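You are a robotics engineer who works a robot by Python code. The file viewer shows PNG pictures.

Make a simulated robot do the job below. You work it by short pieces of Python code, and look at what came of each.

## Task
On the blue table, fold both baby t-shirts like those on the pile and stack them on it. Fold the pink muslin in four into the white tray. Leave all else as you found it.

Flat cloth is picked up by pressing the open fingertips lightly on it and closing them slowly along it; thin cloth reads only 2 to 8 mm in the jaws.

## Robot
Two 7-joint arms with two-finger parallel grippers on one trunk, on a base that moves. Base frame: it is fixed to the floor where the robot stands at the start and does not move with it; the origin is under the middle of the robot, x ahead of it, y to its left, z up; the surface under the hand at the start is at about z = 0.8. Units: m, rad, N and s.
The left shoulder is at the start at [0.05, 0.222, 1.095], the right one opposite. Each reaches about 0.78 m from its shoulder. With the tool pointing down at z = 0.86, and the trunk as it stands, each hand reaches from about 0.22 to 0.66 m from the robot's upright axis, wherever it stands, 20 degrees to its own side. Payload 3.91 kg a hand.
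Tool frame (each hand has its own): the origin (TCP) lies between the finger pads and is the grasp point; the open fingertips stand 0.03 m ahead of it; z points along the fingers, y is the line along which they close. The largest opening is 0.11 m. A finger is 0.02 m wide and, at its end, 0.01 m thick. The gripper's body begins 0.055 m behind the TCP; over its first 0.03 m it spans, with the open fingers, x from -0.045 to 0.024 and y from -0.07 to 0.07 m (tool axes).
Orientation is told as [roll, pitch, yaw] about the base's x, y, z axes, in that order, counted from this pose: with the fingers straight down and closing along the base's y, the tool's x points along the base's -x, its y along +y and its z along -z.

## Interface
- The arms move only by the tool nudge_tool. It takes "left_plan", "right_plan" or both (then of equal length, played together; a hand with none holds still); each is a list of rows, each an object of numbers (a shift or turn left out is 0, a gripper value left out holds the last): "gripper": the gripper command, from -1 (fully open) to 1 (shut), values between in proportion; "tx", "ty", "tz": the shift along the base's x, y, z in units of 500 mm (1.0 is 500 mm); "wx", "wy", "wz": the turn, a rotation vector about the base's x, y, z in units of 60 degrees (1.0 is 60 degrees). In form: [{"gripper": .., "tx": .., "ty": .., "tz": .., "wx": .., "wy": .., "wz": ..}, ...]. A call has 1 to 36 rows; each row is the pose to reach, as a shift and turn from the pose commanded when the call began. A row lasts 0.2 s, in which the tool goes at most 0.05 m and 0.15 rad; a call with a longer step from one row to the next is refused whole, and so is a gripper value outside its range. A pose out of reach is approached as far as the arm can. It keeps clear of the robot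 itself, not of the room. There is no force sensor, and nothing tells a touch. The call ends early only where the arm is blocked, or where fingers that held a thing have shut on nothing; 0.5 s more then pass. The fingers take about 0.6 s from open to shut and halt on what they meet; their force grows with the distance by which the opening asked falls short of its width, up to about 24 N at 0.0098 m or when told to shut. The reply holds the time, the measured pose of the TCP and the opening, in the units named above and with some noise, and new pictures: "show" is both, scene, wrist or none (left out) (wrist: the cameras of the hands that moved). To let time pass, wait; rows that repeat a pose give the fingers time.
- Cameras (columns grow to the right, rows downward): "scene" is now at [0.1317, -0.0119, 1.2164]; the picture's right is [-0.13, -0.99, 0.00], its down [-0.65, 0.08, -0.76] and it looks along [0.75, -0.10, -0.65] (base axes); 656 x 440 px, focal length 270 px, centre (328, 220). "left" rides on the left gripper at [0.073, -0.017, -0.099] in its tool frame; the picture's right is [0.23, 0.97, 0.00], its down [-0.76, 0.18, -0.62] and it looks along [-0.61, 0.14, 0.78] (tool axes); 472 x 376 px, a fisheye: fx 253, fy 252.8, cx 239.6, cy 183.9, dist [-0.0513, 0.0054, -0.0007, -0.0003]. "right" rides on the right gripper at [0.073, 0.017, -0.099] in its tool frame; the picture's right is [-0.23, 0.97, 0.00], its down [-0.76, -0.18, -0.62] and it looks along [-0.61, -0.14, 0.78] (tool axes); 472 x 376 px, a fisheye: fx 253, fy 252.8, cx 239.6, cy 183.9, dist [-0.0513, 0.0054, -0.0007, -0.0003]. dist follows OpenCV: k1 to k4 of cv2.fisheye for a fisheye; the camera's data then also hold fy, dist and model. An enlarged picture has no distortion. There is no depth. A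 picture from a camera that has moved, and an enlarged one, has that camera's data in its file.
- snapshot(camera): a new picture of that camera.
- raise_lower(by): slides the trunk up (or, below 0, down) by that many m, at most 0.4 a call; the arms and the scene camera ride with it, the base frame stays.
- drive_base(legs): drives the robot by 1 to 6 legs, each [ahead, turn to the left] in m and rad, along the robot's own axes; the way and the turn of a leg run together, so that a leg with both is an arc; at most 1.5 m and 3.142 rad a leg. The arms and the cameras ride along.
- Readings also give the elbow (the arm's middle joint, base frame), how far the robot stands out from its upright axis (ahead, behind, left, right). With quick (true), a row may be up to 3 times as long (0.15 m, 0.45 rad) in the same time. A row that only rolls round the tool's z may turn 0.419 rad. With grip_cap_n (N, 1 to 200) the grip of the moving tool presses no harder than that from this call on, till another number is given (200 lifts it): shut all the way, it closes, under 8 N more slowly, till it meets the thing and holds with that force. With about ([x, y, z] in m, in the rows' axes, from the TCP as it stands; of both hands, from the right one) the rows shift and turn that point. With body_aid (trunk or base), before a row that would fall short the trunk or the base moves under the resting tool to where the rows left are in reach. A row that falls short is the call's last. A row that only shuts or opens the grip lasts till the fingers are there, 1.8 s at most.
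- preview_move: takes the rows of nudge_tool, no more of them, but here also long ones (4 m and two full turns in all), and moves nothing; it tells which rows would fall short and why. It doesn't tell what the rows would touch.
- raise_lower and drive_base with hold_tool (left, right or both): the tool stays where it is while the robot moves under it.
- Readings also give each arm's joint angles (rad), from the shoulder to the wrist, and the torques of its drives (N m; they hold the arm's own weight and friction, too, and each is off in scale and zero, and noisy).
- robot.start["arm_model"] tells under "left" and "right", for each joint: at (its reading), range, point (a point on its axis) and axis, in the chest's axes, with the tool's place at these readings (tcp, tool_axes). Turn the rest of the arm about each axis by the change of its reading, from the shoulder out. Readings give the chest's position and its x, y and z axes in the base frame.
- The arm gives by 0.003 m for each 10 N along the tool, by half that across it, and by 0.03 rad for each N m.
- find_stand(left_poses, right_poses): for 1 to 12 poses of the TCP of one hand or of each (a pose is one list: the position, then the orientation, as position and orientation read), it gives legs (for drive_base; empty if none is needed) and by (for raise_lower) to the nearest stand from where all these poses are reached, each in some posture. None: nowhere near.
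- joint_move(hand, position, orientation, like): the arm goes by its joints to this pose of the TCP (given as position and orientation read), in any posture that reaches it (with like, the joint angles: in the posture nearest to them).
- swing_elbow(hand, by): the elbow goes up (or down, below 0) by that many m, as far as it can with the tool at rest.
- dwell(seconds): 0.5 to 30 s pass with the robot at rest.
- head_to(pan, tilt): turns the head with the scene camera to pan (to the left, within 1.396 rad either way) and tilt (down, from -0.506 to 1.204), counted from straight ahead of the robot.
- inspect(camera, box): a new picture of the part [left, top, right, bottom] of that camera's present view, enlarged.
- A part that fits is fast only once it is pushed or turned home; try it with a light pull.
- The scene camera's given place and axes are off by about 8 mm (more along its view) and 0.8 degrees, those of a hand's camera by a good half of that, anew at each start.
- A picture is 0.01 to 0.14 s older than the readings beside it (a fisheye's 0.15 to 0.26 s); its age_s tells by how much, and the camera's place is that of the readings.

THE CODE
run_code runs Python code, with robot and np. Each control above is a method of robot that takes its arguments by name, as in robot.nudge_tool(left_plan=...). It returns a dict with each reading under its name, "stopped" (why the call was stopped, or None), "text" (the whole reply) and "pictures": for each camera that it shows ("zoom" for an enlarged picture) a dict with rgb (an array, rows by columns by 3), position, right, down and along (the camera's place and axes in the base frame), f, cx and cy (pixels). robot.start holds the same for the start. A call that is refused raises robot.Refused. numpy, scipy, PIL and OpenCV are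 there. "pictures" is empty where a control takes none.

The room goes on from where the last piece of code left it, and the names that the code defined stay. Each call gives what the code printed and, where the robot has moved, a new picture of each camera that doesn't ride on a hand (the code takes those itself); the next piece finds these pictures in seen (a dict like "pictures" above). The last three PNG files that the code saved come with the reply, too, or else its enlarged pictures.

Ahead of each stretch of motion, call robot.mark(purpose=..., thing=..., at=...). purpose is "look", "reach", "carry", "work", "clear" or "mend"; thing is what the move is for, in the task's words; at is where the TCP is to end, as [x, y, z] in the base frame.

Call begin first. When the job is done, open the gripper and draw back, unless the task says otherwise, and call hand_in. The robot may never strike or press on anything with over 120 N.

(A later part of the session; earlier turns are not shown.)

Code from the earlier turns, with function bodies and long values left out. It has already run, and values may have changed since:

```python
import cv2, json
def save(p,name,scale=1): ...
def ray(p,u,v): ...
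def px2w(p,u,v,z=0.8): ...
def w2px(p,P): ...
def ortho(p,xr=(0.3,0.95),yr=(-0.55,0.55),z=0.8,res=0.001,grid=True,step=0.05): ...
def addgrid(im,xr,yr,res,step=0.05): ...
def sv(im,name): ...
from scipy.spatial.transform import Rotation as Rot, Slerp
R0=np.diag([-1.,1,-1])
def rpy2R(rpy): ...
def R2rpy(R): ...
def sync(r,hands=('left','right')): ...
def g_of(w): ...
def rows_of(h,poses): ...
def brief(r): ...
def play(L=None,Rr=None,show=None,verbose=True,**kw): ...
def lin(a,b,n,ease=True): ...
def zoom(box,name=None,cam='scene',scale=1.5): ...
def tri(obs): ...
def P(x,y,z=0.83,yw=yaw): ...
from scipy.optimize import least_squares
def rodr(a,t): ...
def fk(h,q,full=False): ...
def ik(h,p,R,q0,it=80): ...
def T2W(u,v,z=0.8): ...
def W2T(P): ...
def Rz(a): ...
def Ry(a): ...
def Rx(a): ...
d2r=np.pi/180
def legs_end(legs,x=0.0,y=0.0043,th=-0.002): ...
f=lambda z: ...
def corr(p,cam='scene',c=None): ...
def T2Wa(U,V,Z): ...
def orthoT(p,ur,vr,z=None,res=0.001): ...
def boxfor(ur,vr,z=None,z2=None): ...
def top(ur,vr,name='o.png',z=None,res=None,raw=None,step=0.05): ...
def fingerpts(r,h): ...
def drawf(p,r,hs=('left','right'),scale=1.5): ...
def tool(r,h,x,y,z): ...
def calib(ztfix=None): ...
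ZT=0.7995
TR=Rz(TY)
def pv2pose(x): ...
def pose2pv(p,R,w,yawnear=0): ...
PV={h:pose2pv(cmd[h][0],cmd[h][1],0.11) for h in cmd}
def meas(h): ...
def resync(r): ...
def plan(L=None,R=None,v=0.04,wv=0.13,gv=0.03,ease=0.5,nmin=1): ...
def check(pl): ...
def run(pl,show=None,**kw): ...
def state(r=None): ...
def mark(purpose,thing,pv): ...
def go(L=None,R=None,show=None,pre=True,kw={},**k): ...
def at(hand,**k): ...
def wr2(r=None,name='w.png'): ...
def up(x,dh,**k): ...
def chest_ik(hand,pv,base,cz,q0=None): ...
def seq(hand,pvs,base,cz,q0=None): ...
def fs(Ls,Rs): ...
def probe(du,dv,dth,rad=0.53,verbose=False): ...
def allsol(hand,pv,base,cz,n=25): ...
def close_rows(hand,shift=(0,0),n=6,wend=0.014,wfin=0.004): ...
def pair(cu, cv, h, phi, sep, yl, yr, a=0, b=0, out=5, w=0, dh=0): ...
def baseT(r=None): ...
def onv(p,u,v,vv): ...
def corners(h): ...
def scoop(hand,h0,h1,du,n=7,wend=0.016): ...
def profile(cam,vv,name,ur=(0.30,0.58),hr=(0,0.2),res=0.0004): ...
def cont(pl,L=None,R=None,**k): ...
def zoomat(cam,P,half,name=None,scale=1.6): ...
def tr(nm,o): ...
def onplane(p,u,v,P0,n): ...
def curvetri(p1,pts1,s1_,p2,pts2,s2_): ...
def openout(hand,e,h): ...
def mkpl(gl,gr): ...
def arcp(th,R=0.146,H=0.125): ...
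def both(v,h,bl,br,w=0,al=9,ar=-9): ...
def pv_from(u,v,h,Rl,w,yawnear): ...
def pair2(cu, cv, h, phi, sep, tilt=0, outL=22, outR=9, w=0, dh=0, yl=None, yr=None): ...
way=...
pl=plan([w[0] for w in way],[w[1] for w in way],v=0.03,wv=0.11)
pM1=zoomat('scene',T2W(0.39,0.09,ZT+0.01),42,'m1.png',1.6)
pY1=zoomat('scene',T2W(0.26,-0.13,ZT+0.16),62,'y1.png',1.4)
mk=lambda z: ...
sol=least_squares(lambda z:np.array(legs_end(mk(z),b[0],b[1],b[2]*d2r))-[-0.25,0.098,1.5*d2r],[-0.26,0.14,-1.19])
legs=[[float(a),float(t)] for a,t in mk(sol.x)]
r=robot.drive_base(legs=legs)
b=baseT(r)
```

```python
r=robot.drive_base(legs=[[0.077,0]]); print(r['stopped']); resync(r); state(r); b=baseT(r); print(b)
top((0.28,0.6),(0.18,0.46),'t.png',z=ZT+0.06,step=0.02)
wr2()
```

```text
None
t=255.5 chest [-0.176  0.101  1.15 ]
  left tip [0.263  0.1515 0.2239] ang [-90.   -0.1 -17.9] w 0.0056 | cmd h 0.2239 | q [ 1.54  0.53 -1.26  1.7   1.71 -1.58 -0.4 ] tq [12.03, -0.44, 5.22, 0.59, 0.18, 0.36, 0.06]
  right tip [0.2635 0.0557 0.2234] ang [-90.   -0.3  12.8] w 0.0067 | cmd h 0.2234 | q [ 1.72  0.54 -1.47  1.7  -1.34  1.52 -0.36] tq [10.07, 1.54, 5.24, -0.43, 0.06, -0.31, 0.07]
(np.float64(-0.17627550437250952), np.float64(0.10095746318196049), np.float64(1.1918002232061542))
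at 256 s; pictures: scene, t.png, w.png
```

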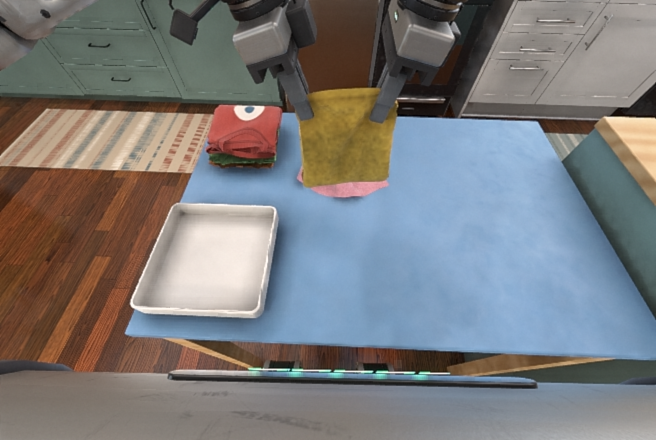

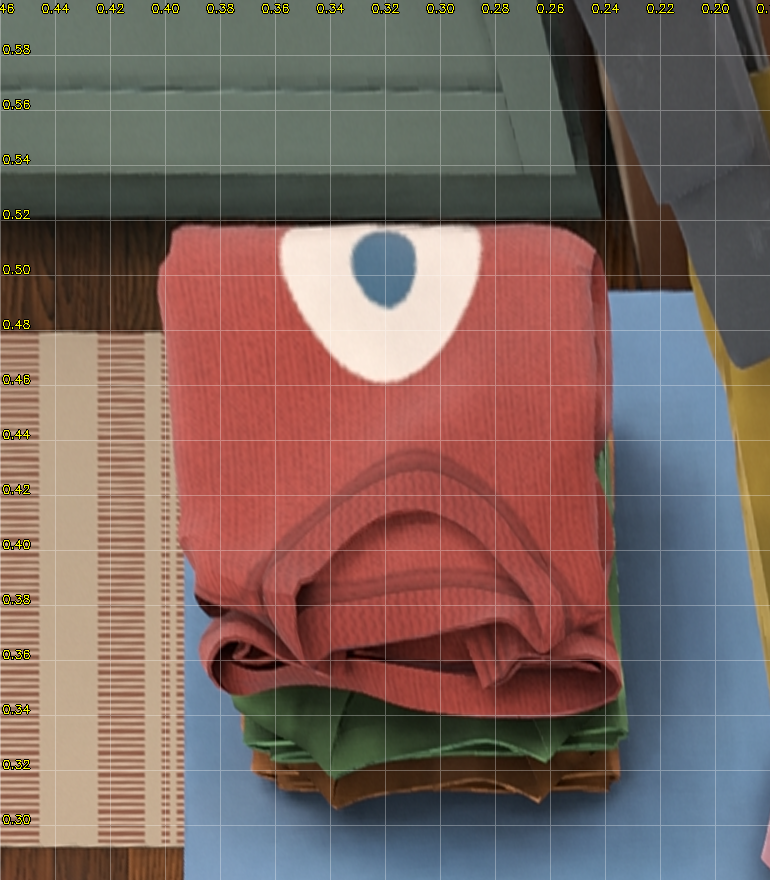

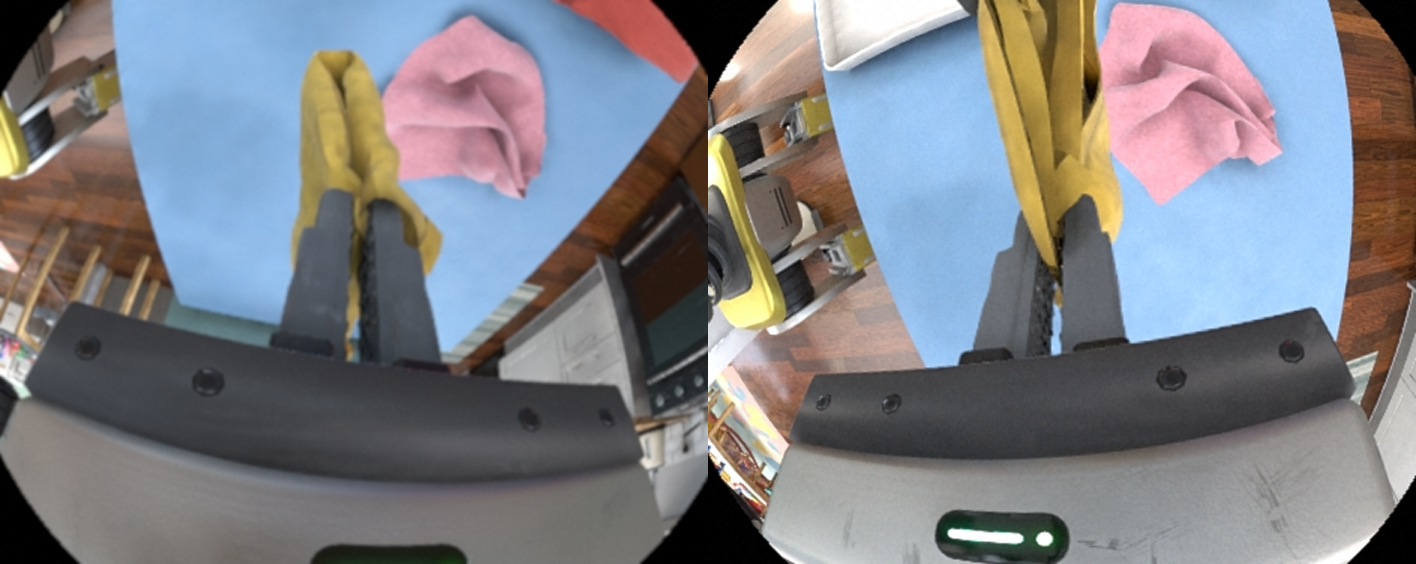

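```python
def ray(p,x,y,s=1.0):
    d=np.array(p['along'])+np.array(p['right'])*(x/s-p['cx'])/p['f']+np.array(p['down'])*(y/s-p['cy'])/p['f']
    o=W2T(np.array(p['position'])); e=W2T(np.array(p['position'])+d)-o; o=o-[0,0,ZT]; return o,e
def onu(p,x,y,u,s=1.0):
    o,e=ray(p,x,y,s); return o+e*(u-o[0])/e[0]
for nm,x,y,u in [('bl',295,503,0.255),('br',700,475,0.255),('l',270,330,0.25),('r',725,330,0.25),('tipL',303,162,0.25),('tipR',647,175,0.25),('top',480,8,0.255)]:
    print(nm,np.round(onu(pY1,x,y,u,1.4),3))
cv_=0.328
for h,cu,t in [(0.235,0.50,45),(0.21,0.52,45),(0.2,0.53,55)]:
    way=[pair2(0.36,0.22,0.24,90,0.097,22,18,13),pair2(cu,cv_,h,90,0.097,t,18,13),pair2(0.46,cv_,0.15,90,0.097,55,18,13),pair2(0.39,cv_,0.09,90,0.097,55,18,13)]
    check(plan([w[0] for w in way],[w[1] for w in way],v=0.03,wv=0.11))
```

```text
bl [ 0.255 -0.07   0.066]
br [ 0.255 -0.221  0.089]
l [ 0.25  -0.068  0.159]
r [ 0.25  -0.214  0.165]
tipL [ 0.25  -0.082  0.223]
tipR [ 0.25  -0.18   0.222]
top [ 0.255 -0.13   0.267]
preview(19 rows): every row is in reach
preview(19 rows): right hand would fall short: row 11, 12, 13 (row 11: joint 2 at its end (1 is at the shoulder); short by 0.008 m and 0.017 rad; another posture of the arm reaches the last pose; with body_aid the robot looks for a place from which the rows are in reach)
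preview(19 rows): right hand would fall short: row 12 (row 12: joint 2 at its end (1 is at the shoulder); short by 0.006 m and 0.017 rad; another posture of the arm reaches the last pose; with body_aid the robot looks for a place from which the rows are in reach)
at 257 s; pictures: scene
```

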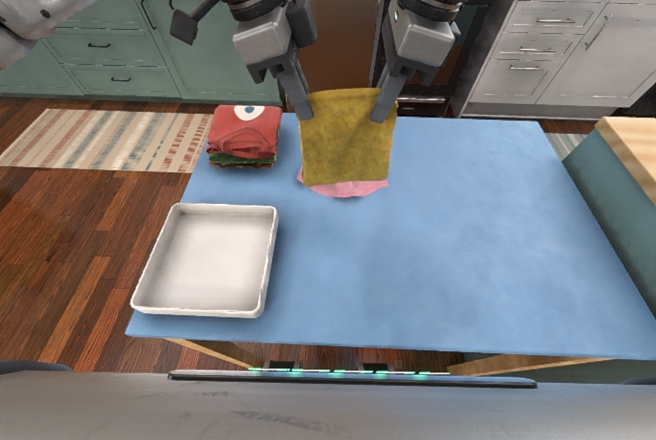

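```python
cv_=0.331
def P2(cu,h,t,w=0,oL=16,oR=15): return pair2(cu,cv_,h,90,0.097,t,oL,oR,w)
for h,cu,t in [(0.235,0.52,58),(0.21,0.525,60),(0.2,0.53,60)]:
    way=[pair2(0.35,0.20,0.245,90,0.097,22,17,14),P2(cu,h,t),P2(0.46,0.16,58),P2(0.39,0.10,55)]
    check(plan([w[0] for w in way],[w[1] for w in way],v=0.03,wv=0.11))
way=[pair2(0.35,0.20,0.245,90,0.097,22,17,14),P2(0.505,0.238,56)]
pl=plan([w[0] for w in way],[w[1] for w in way],v=0.03,wv=0.11,ease=0.6)
mark('carry','folded yellow baby t-shirt',P2(0.39,0.095,55)[0])
if check(pl): run(pl)
wr2()
sv(np.hstack([profile('left',0.39,'',ur=(0.34,0.62),hr=(0.02,0.28)),profile('right',0.245,'',ur=(0.34,0.62),hr=(0.02,0.28))]),'pr.png')
```

```text
preview(19 rows): every row is in reach
preview(19 rows): every row is in reach
preview(19 rows): every row is in reach
preview(12 rows): every row is in reach
t=259.8 chest [-0.176  0.101  1.15 ]
  left tip [0.5059 0.3797 0.2375] ang [-98.8  54.3 -19. ] w 0.0056 | cmd h 0.2380 | q [ 1.33  0.88 -1.18  1.39  1.24 -0.75 -1.23] tq [12.83, 1.49, 5.82, 2.01, -0.12, 0.91, 0.05]
  right tip [0.505  0.2827 0.2381] ang [-82.1  54.5  17.7] w 0.0063 | cmd h 0.2380 | q [ 1.64 -0.32 -1.72  0.65 -2.19  0.81 -0.38] tq [11.55, 2.16, 2.91, -0.72, -0.49, -0.66, 0.0]
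at 261 s; pictures: scene, w.png, pr.png
```

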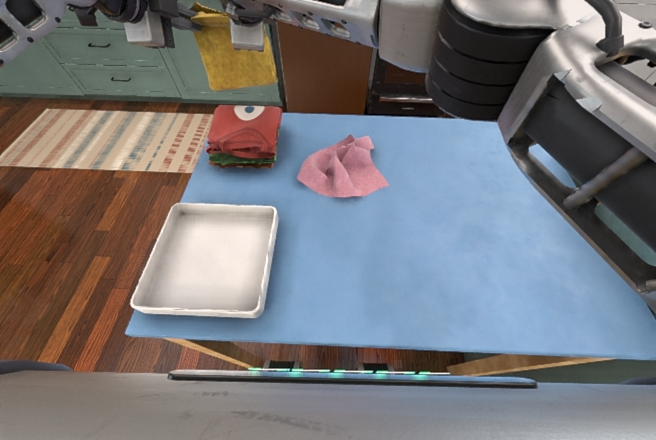

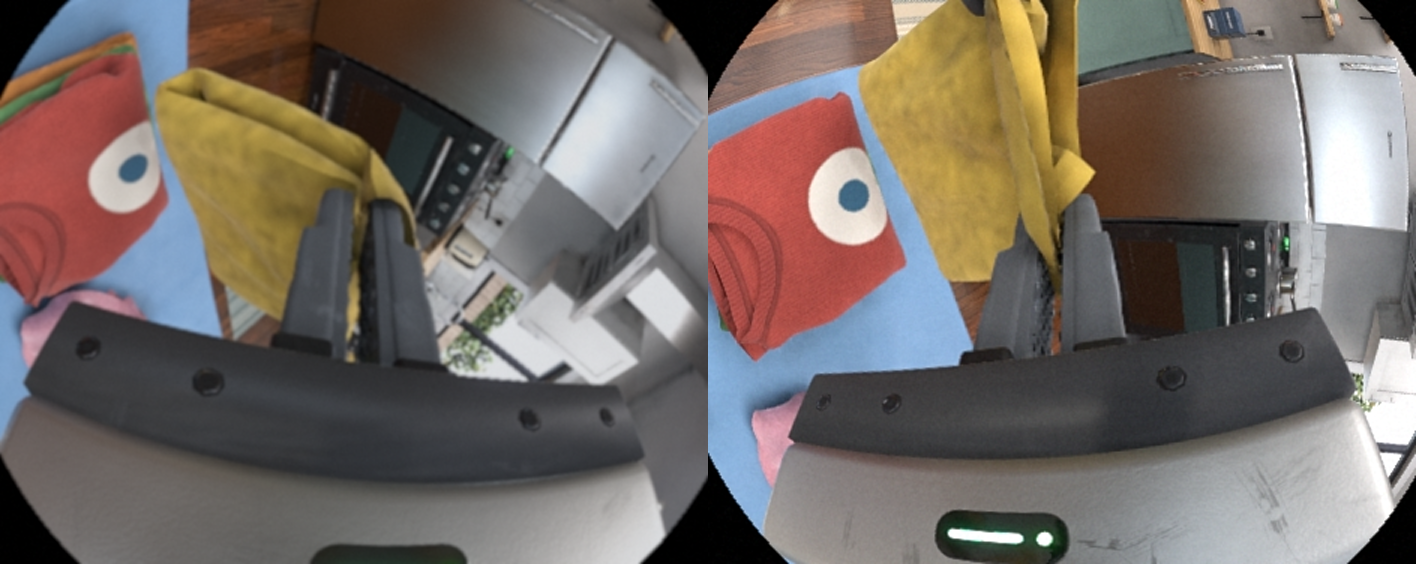

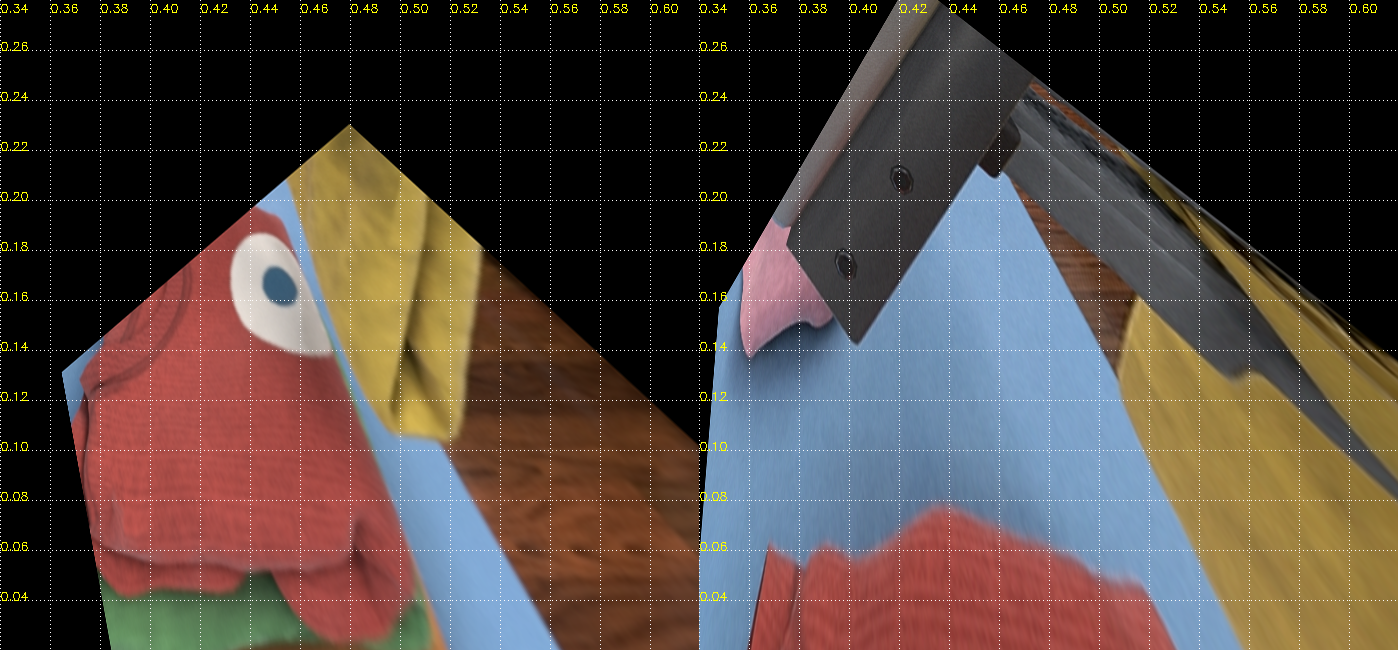

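```python
pS=zoomat('scene',T2W(0.5,0.32,ZT+0.11),42,'s1.png',1.4)
pR=zoomat('right',T2W(0.5,0.31,ZT+0.1),95,'zr.png',1.4)
pL=zoomat('left',T2W(0.5,0.33,ZT+0.1),95,'zl.png',1.4)
```

```text
at 261 s; pictures: s1.png, zr.png, zl.png
```

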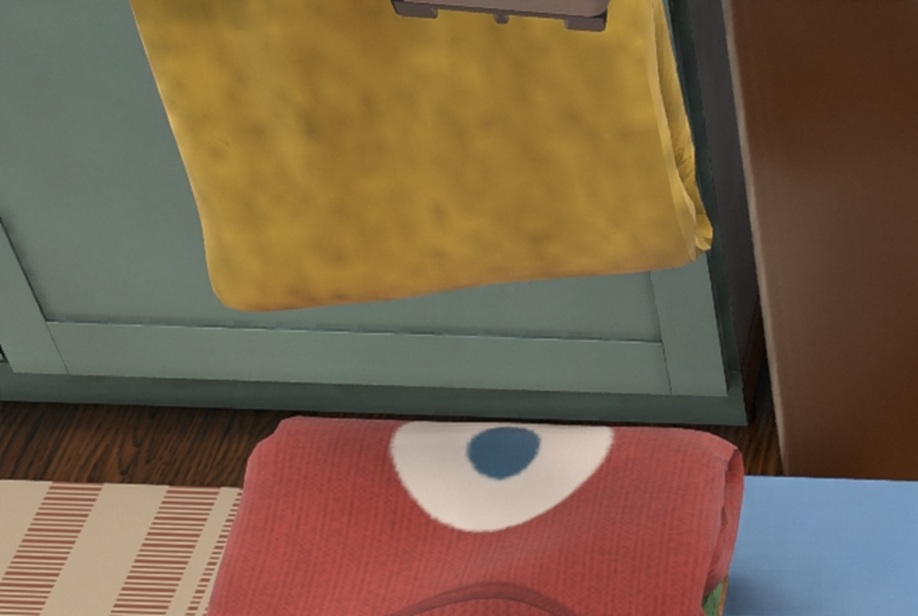

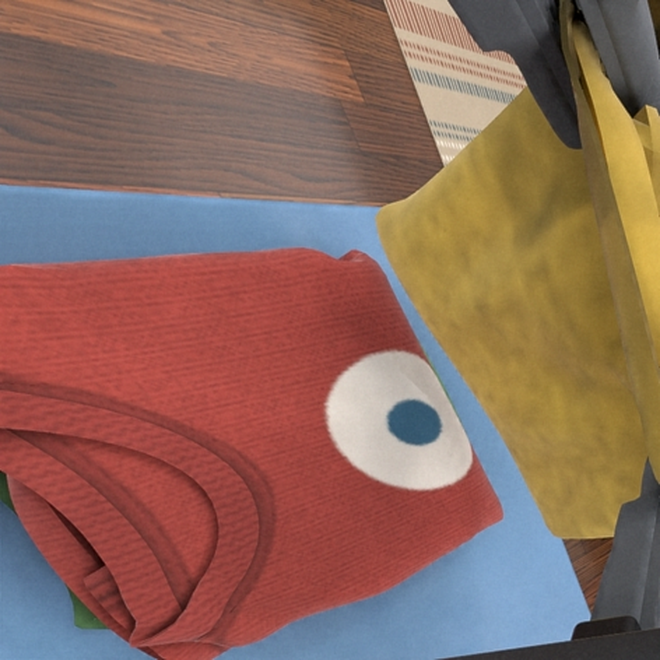

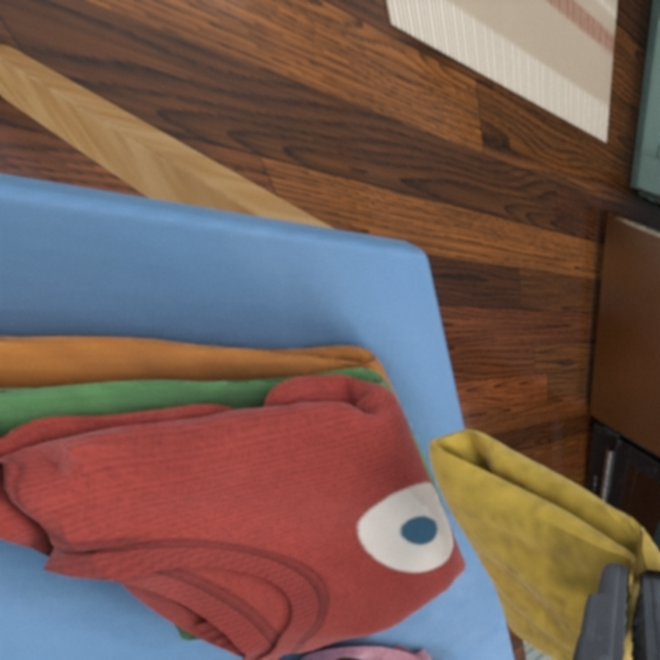

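```python
tr('yel BL',[(pS,222,303,1.4),(pR,379,212,1.4),(pL,432,443,1.4)])
tr('yel BR',[(pS,695,260,1.4),(pR,555,537,1.4)])
tr('red eye',[(pS,504,452,1.4),(pR,414,422,1.4),(pL,419,530,1.4)])
tr('red print near',[(pS,482,530,1.4),(pR,326,412,1.4),(pL,358,530,1.4)])
tr('red FR',[(pS,735,445,1.4),(pR,500,518,1.4),(pL,463,568,1.4)])
tr('red FL',[(pS,283,420,1.4),(pR,365,255,1.4),(pL,385,390,1.4)])
```

```text
Traceback (most recent call last):
  File "code118", line 1, in <module>
    tr('yel BL',[(pS,222,303,1.4),(pR,379,212,1.4),(pL,432,443,1.4)])
    ~~^^^^^^^^^^^^^^^^^^^^^^^^^^^^^^^^^^^^^^^^^^^^^^^^^^^^^^^^^^^^^^^
  File "code59", line 3, in tr
    c=tri([(p_,u/s,v/s) for p_,u,v,s in o]); print(nm,np.round(W2T(c[0])-[0,0,ZT],4),c[1]); return W2T(c[0])-[0,0,ZT]
  File "code7", line 5, in tri
    d=ray(p,u,v); M=np.eye(3)-np.outer(d,d); A+=M; b+=M@np.array(p['position'])
                    ~~~~~~~~~^~~~~~~~~~~~~~
ValueError: operands could not be broadcast together with shapes (3,3) (6,6)
at 261 s; pictures: none, as the robot has not moved
```

```python
import linecache,re
rayT=ray
def onu(p,x,y,u,s=1.0):
    o,e=rayT(p,x,y,s); return o+e*(u-o[0])/e[0]
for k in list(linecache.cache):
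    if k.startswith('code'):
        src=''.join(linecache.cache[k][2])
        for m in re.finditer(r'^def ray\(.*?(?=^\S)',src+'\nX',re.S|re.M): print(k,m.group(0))
```

```text
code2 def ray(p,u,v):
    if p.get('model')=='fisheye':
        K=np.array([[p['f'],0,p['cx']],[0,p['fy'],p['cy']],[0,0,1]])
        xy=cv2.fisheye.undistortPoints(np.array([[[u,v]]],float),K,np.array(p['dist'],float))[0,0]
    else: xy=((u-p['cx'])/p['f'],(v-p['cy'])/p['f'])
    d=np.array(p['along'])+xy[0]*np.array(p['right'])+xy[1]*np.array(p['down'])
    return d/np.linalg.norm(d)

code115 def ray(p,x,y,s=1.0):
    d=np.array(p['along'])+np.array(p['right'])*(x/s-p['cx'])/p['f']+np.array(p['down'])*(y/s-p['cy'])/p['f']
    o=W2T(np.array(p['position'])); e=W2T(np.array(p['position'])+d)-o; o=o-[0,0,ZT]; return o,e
at 261 s; pictures: none, as the robot has not moved
```

```python
def ray(p,u,v):
    if p.get('model')=='fisheye':
        K=np.array([[p['f'],0,p['cx']],[0,p['fy'],p['cy']],[0,0,1]])
        xy=cv2.fisheye.undistortPoints(np.array([[[u,v]]],float),K,np.array(p['dist'],float))[0,0]
    else: xy=((u-p['cx'])/p['f'],(v-p['cy'])/p['f'])
    d=np.array(p['along'])+xy[0]*np.array(p['right'])+xy[1]*np.array(p['down'])
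    return d/np.linalg.norm(d)
tr('yel BL',[(pS,222,303,1.4),(pR,379,212,1.4),(pL,432,443,1.4)])
tr('yel BR',[(pS,695,260,1.4),(pR,555,537,1.4)])
tr('red eye',[(pS,504,452,1.4),(pR,414,422,1.4),(pL,419,530,1.4)])
tr('red print near',[(pS,482,530,1.4),(pR,326,412,1.4),(pL,358,530,1.4)])
tr('red FR',[(pS,735,445,1.4),(pR,500,518,1.4),(pL,463,568,1.4)])
tr('red FL',[(pS,283,420,1.4),(pR,365,255,1.4),(pL,385,390,1.4)])
```

```text
yel BL [0.4911 0.3924 0.1154] [array([-3.8,  1.6]), array([0.6, 2.7]), array([2.1, 0.7])]
yel BR [0.5049 0.2463 0.1264] [array([ 0.3, -0.3]), array([-0.2, -0.1])]
red eye [0.4846 0.3153 0.0709] [array([-3.7,  2.9]), array([0.4, 1.7]), array([2. , 0.3])]
red print near [0.4548 0.3238 0.0621] [array([-15.7,   5.3]), array([5.5, 9. ]), array([ 4.2, -0.1])]
red FR [0.513  0.2474 0.0548] [array([-4.6,  5.6]), array([1.5, 1.3]), array([1.6, 0.5])]
red FL [0.4996 0.3931 0.0664] [array([-5.7,  8.7]), array([ 1.7, -1. ]), array([6.1, 5.7])]
at 261 s; pictures: none, as the robot has not moved
```

```python
def P2(cu,h,t,w=0,oL=16,oR=15,phi=90,dh=0,cv=0.331): return pair2(cu,cv,h,phi,0.097,t,oL,oR,w,dh,yl=phi-180,yr=phi-180)
way=[P2(0.523,0.212,60,dh=0.002),P2(0.528,0.186,61,dh=0.003),P2(0.505,0.180,60,dh=0.003),P2(0.470,0.176,59,phi=91,dh=0.003),P2(0.435,0.157,58,phi=92,dh=0.002)]
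pl=plan([w[0] for w in way],[w[1] for w in way],v=0.016,wv=0.11)
if check(pl): run(pl)
wr2()
sv(np.hstack([profile('left',0.39,'',ur=(0.32,0.60),hr=(0.02,0.22)),profile('right',0.245,'',ur=(0.32,0.60),hr=(0.02,0.22))]),'pr.png')
```

```text
preview(12 rows): every row is in reach
t=263.9 chest [-0.176  0.101  1.15 ]
  left tip [0.4333 0.3791 0.1584] ang [-97.3  57.1 -17.1] w 0.0056 | cmd h 0.1590 | q [ 1.06  1.08 -1.17  1.75  0.83 -0.59 -0.82] tq [10.06, 3.67, 5.93, 1.67, -0.12, 0.91, 0.02]
  right tip [0.4372 0.2823 0.1549] ang [-79.9  55.8  19.7] w 0.0063 | cmd h 0.1550 | q [ 1.56 -0.17 -1.87  1.13 -2.55  0.92  0.1 ] tq [10.68, 1.57, 4.33, -0.32, -0.63, -0.02, 0.05]
at 264 s; pictures: scene, w.png, pr.png
```

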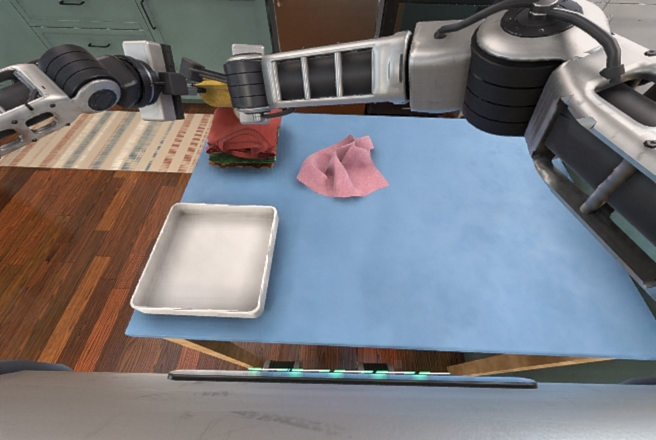

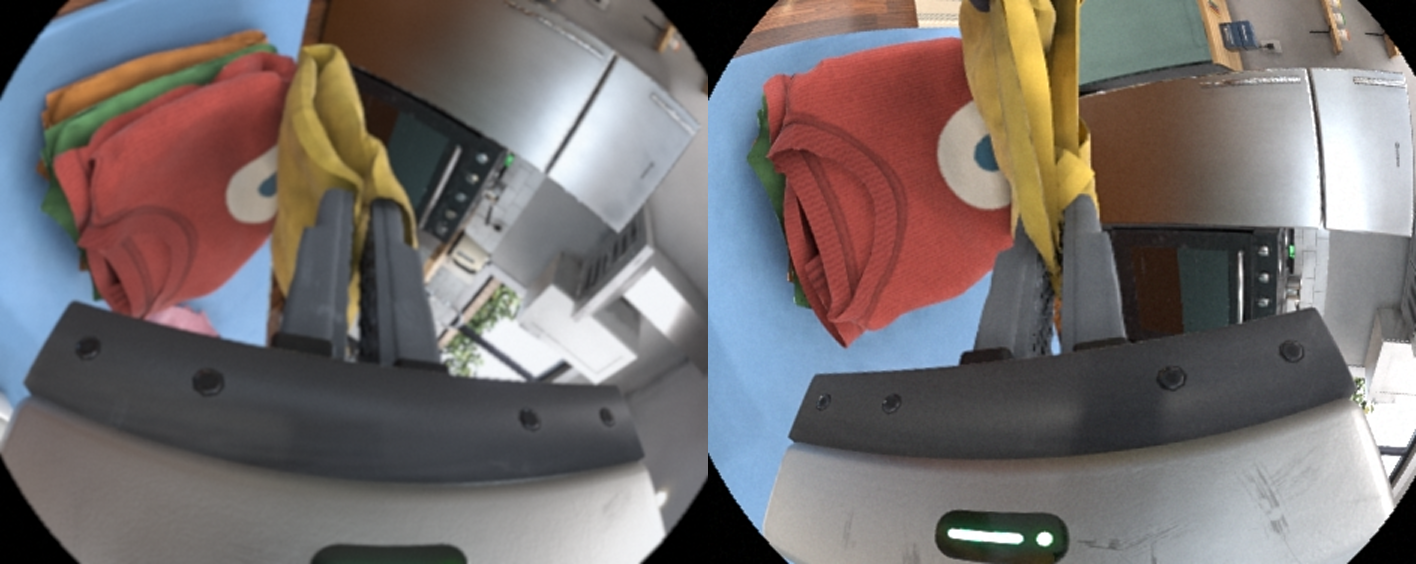

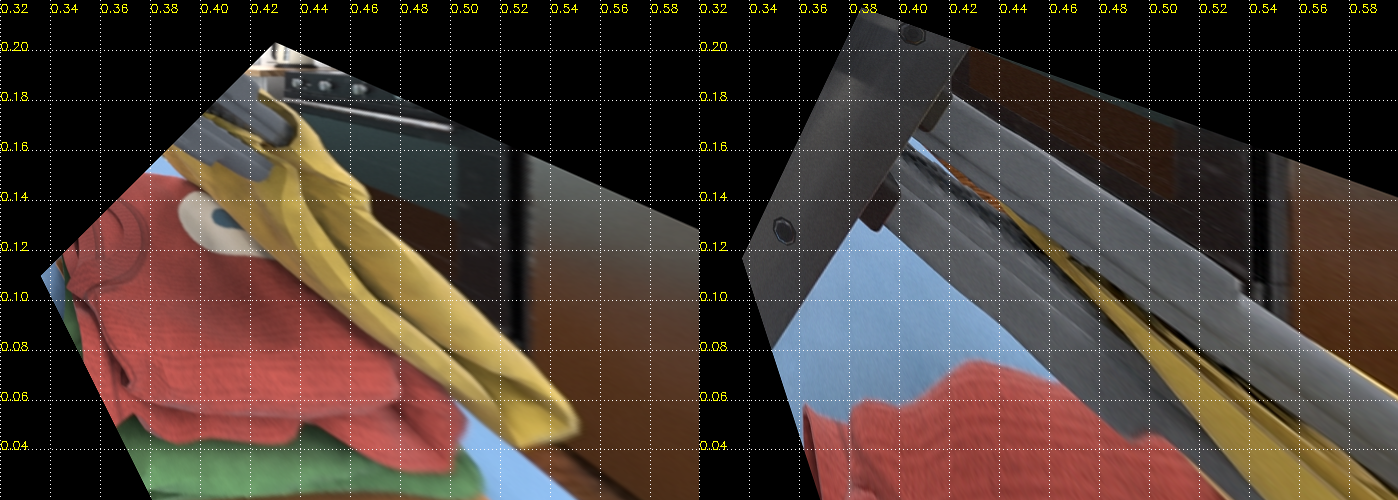

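```python
way=[P2(0.408,0.130,57,phi=93,dh=0.001),P2(0.392,0.105,56,phi=94),P2(0.386,0.092,56,phi=94)]
pl=plan([w[0] for w in way],[w[1] for w in way],v=0.016,wv=0.11)
if check(pl): run(pl)
wr2()
sv(np.hstack([profile('left',0.395,'',ur=(0.30,0.58),hr=(0.0,0.2))]),'pr.png')
pS=zoomat('scene',T2W(0.44,0.32,ZT+0.08),42,'s1.png',1.4)
```

```text
preview(7 rows): every row is in reach
t=265.9 chest [-0.176  0.101  1.149]
  left tip [0.3833 0.3794 0.0919] ang [-94.6  55.6 -15.1] w 0.0056 | cmd h 0.0920 | q [ 0.82  1.15 -1.13  1.88  0.53 -0.56 -0.55] tq [8.37, 5.17, 5.21, 2.1, -0.17, 0.7, 0.02]
  right tip [0.3896 0.2826 0.0912] ang [-78.1  53.2  21.6] w 0.0063 | cmd h 0.0920 | q [ 1.47 -0.15 -1.94  1.27 -2.68  0.96  0.26] tq [10.16, -0.59, 4.78, -0.37, -0.54, 0.01, 0.03]
at 267 s; pictures: scene, w.png, pr.png, s1.png
```

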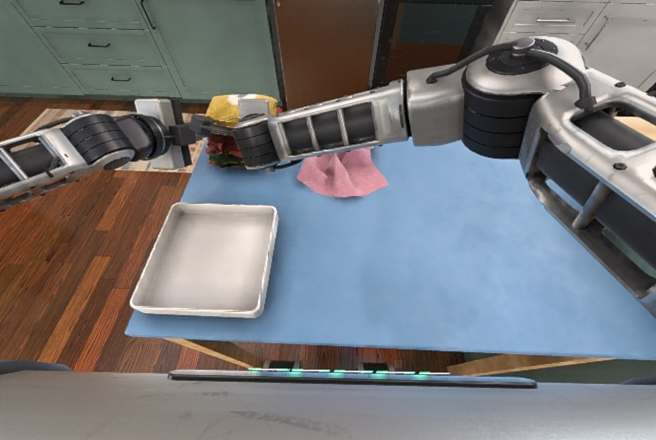

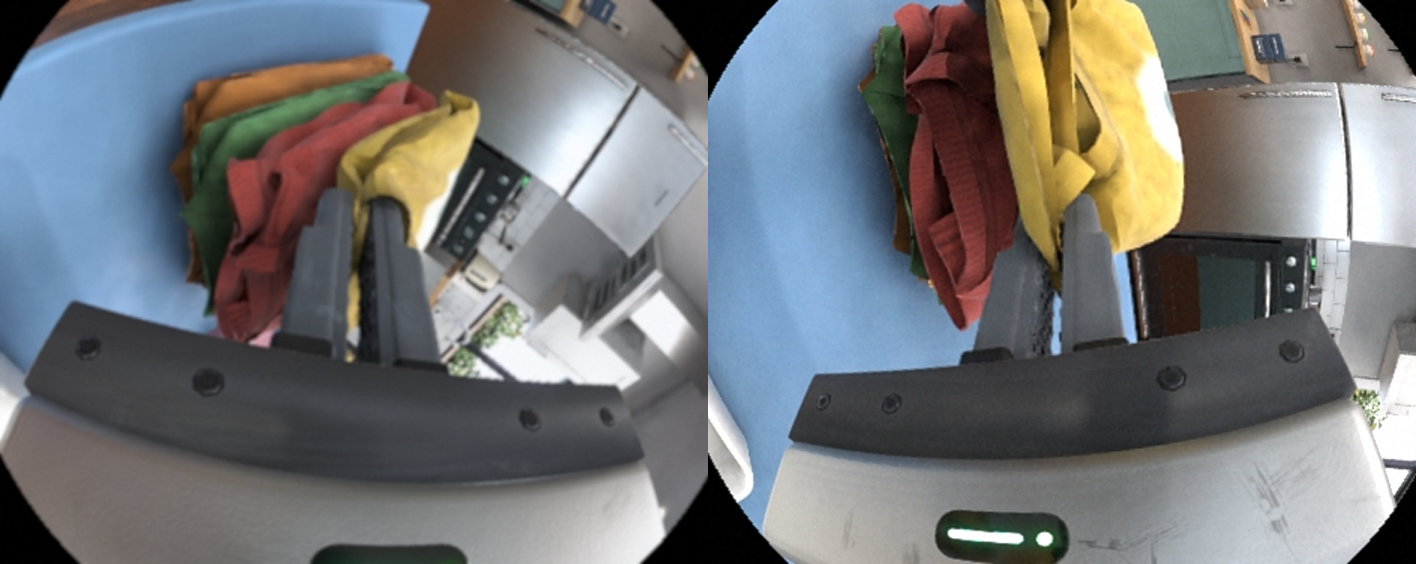

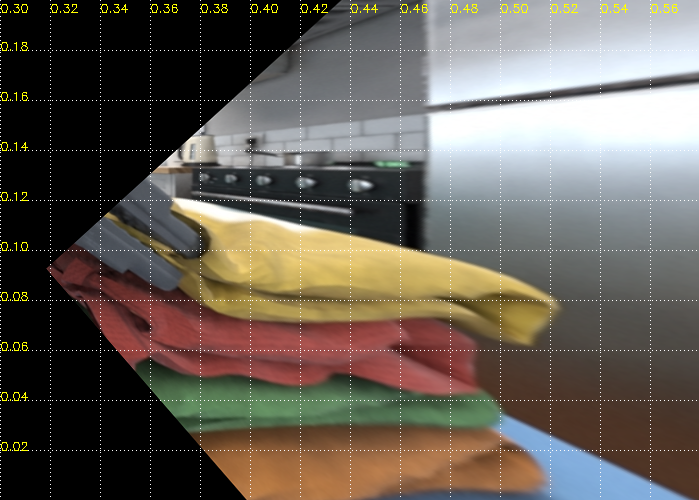

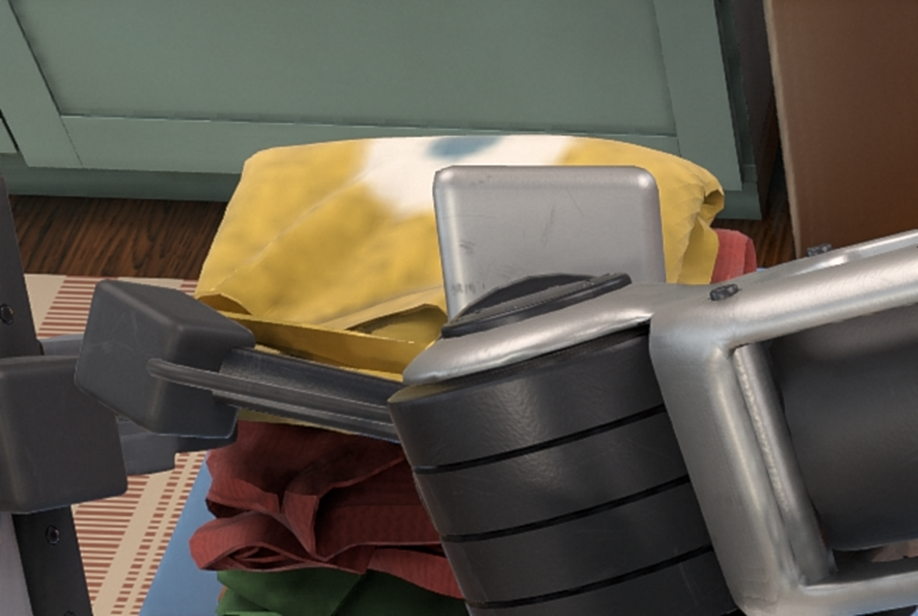

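```python
pR=zoomat('right',T2W(0.47,0.31,ZT+0.09),85,'zr.png',1.4)
pL=zoomat('left',T2W(0.46,0.37,ZT+0.07),85,'zl.png',1.4)
```

```text
at 272 s; pictures: zr.png, zl.png
```

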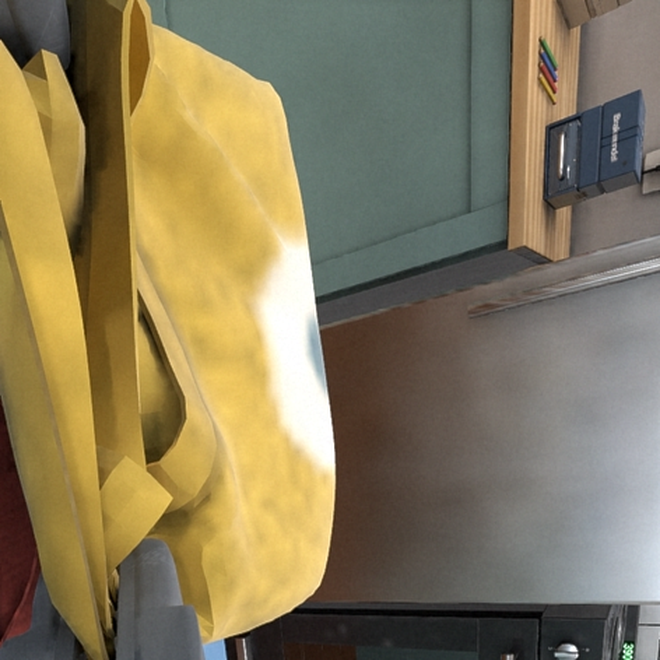

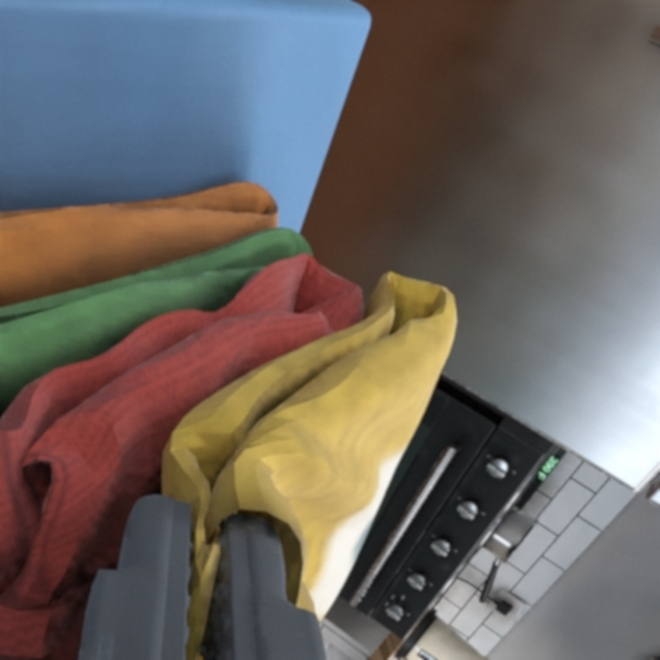

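```python
tr('yel FL',[(pS,248,156,1.4),(pR,270,84,1.4),(pL,450,292,1.4)])
tr('yel FR',[(pS,715,180,1.4),(pR,318,590,1.4)])
tr('collar tip L',[(pS,197,296,1.4),(pR,140,0,1.4)])
```

```text
yel FL [0.5042 0.4017 0.0847] [array([-0.6,  5.1]), array([2. , 4.3]), array([ 4.4, -1.1])]
yel FR [0.5023 0.2508 0.0866] [array([-1. , -2.5]), array([-2. ,  0.9])]
collar tip L [0.414  0.3873 0.1009] [array([-3.8,  1.3]), array([2.9, 7.6])]
at 272 s; pictures: none, as the robot has not moved
```

```python
k=dict(phi=94,cv=0.328)
rows=[P2(0.387,0.088,56,0,**k),P2(0.389,0.091,56,0.016,**k),P2(0.389,0.094,56,0.024,**k),P2(0.378,0.094,56,0.024,**k),P2(0.362,0.093,55,0.024,**k),P2(0.344,0.094,53,0.026,**k),P2(0.324,0.099,50,0.028,oL=17,oR=16,**k),P2(0.305,0.108,45,0.03,oL=17,oR=16,**k),P2(0.295,0.116,41,0.03,oL=17,oR=16,**k)]
pl={'left':np.array([w[0] for w in rows]),'right':np.array([w[1] for w in rows])}
mark('clear','yellow baby t-shirt on the pile',rows[-1][0])
if check(pl): run(pl)
wr2()
pR=zoomat('right',T2W(0.42,0.32,ZT+0.07),85,'zr.png',1.4)
pL=zoomat('left',T2W(0.42,0.33,ZT+0.07),85,'zl.png',1.4)
```

```text
preview(9 rows): every row is in reach
t=273.9 chest [-0.176  0.101  1.149]
  left tip [0.2914 0.376  0.1155] ang [-92.2  40.8 -15.6] w 0.0300 | cmd h 0.1160 | q [ 0.9   1.37 -1.12  2.17  0.96 -0.78 -0.67] tq [6.5, 4.19, 5.23, 1.74, -0.14, 0.64, 0.01]
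  right tip [0.2983 0.2799 0.1166] ang [-80.1  38.4  20.3] w 0.0285 | cmd h 0.1160 | q [ 1.56 -0.08 -1.79  1.57 -2.36  1.14  0.19] tq [9.31, 1.23, 5.36, 0.0, -0.44, -0.19, 0.0]
at 275 s; pictures: scene, w.png, zr.png, zl.png
```

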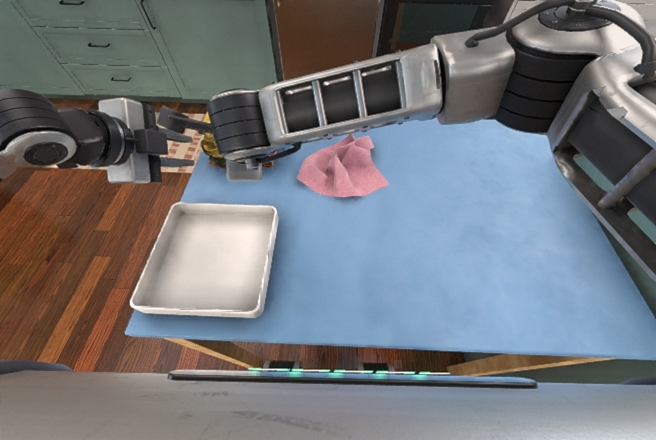

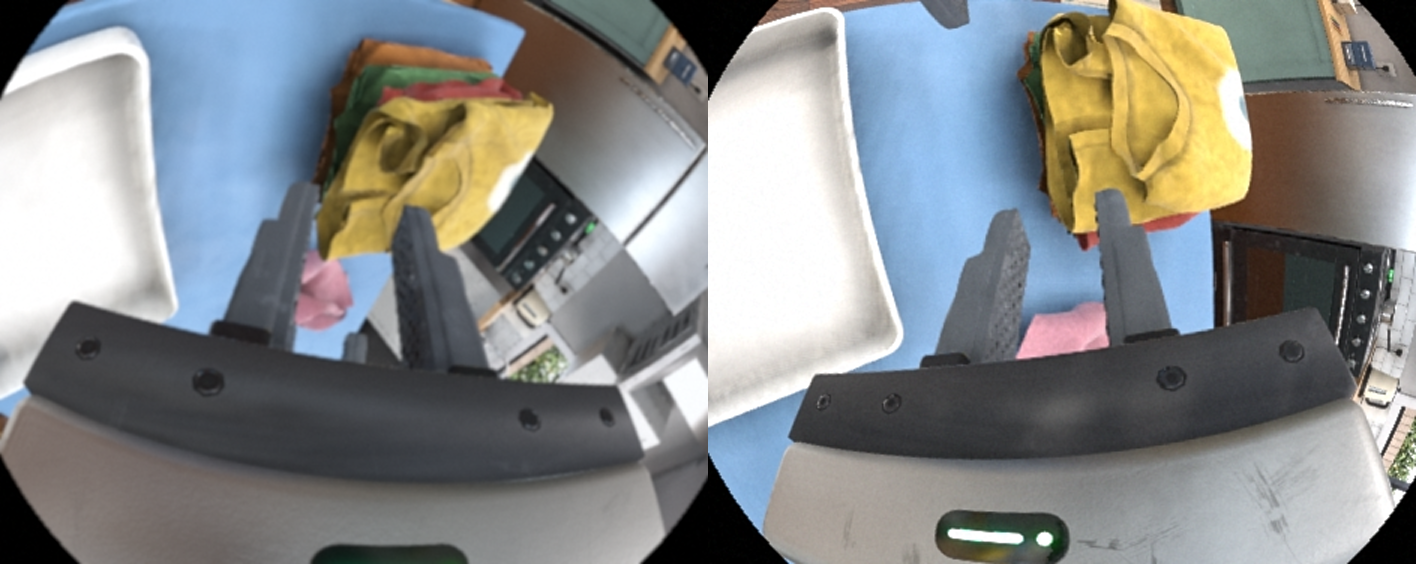

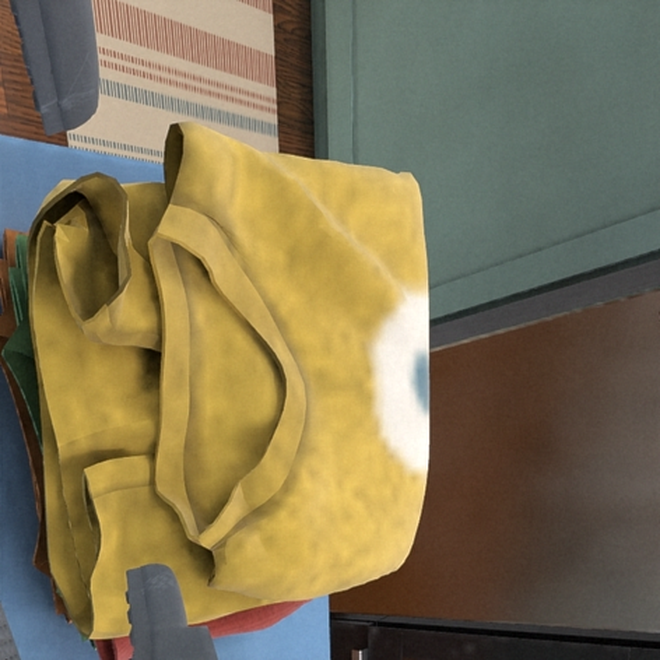

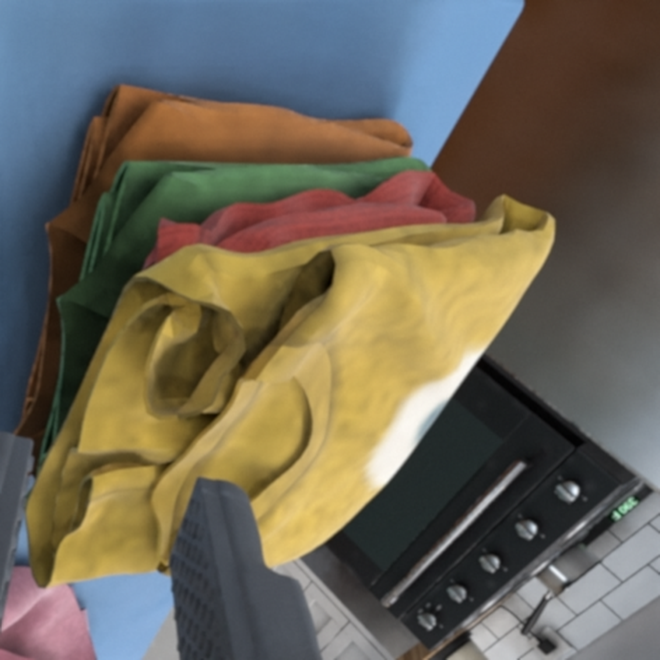

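```python
tr('collar tip L',[(pR,160,232,1.4),(pL,245,380,1.4)])
tr('shoulder L',[(pR,178,124,1.4),(pL,330,250,1.4)])
tr('collar tip R',[(pR,200,545,1.4),(pL,165,565,1.4)])
tr('hem R',[(pR,92,637,1.4),(pL,45,585,1.4)])
tr('hem L',[(pR,40,212,1.4),(pL,132,282,1.4)])
tr('FL',[(pR,415,176,1.4),(pL,553,220,1.4)])
tr('FR',[(pR,403,567,1.4),(pL,270,565,1.4)])
tr('flap R',[(pR,85,468,1.4),(pL,88,478,1.4)])
ur,vr=(0.30,0.55),(0.2,0.44)
sv(np.hstack([addgrid(orthoT(p,ur,vr,ZT+0.09,0.0004),ur,vr,0.0004,0.02) for p in (pL,pR)]),'o.png')
```

```text
collar tip L [0.3606 0.3705 0.0911] [array([-2.9,  1.8]), array([3.2, 0.4])]
shoulder L [0.38   0.4003 0.084 ] [array([-1.1,  0.8]), array([1.4, 0.1])]
collar tip R [0.3685 0.2864 0.0898] [array([ 1.1, -0.5]), array([-1. , -0.1])]
hem R [0.3382 0.2614 0.0646] [array([ 1.1, -0.5]), array([-1.1,  0. ])]
hem L [0.3401 0.3834 0.0631] [array([-7. ,  3.7]), array([8.6, 0.7])]
FL [0.5053 0.4007 0.0865] [array([-0.9,  0.6]), array([1. , 0.1])]
FR [0.443  0.2615 0.1064] [array([-19.6,   5.3]), array([14.8,  5. ])]
flap R [0.3442 0.3153 0.0643] [array([-2. ,  0.9]), array([2.2, 0. ])]
at 275 s; pictures: o.png
```

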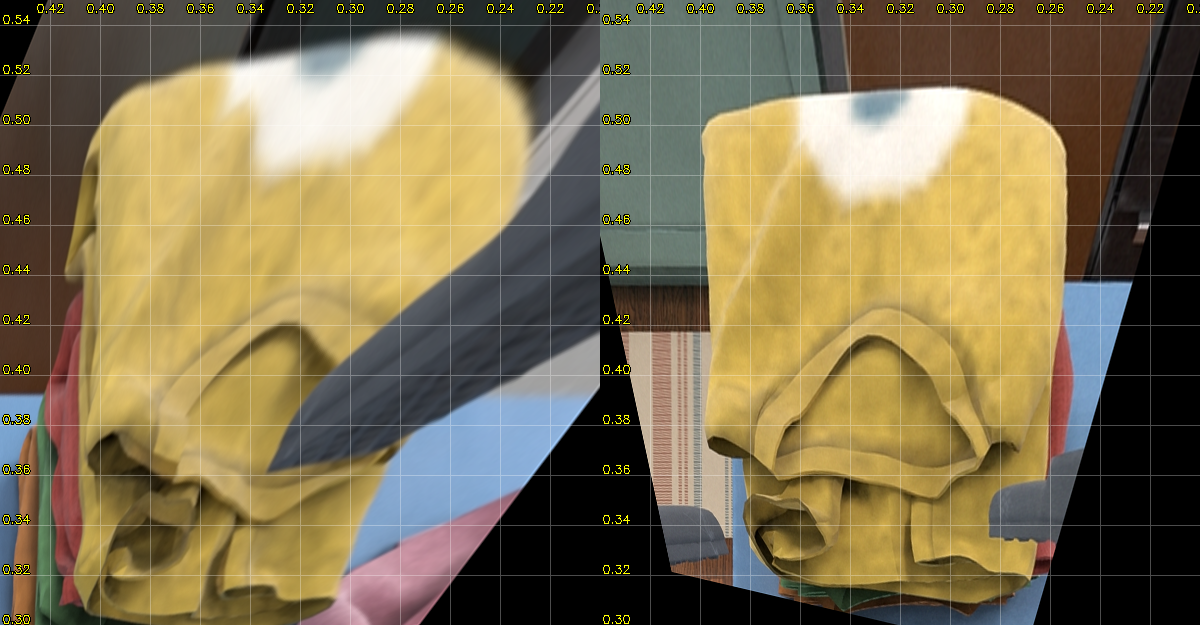

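```python
pM2=zoomat('scene',T2W(0.39,0.09,ZT+0.01),42,'m2.png',1.6)
ur,vr=(0.25,0.55),(-0.06,0.24)
sv(np.hstack([addgrid(orthoT(p,ur,vr,ZT+0.002,0.00045),ur,vr,0.00045,0.02) for p in (pM1,pM2)]),'o.png')
```

```text
at 275 s; pictures: m2.png, o.png
```

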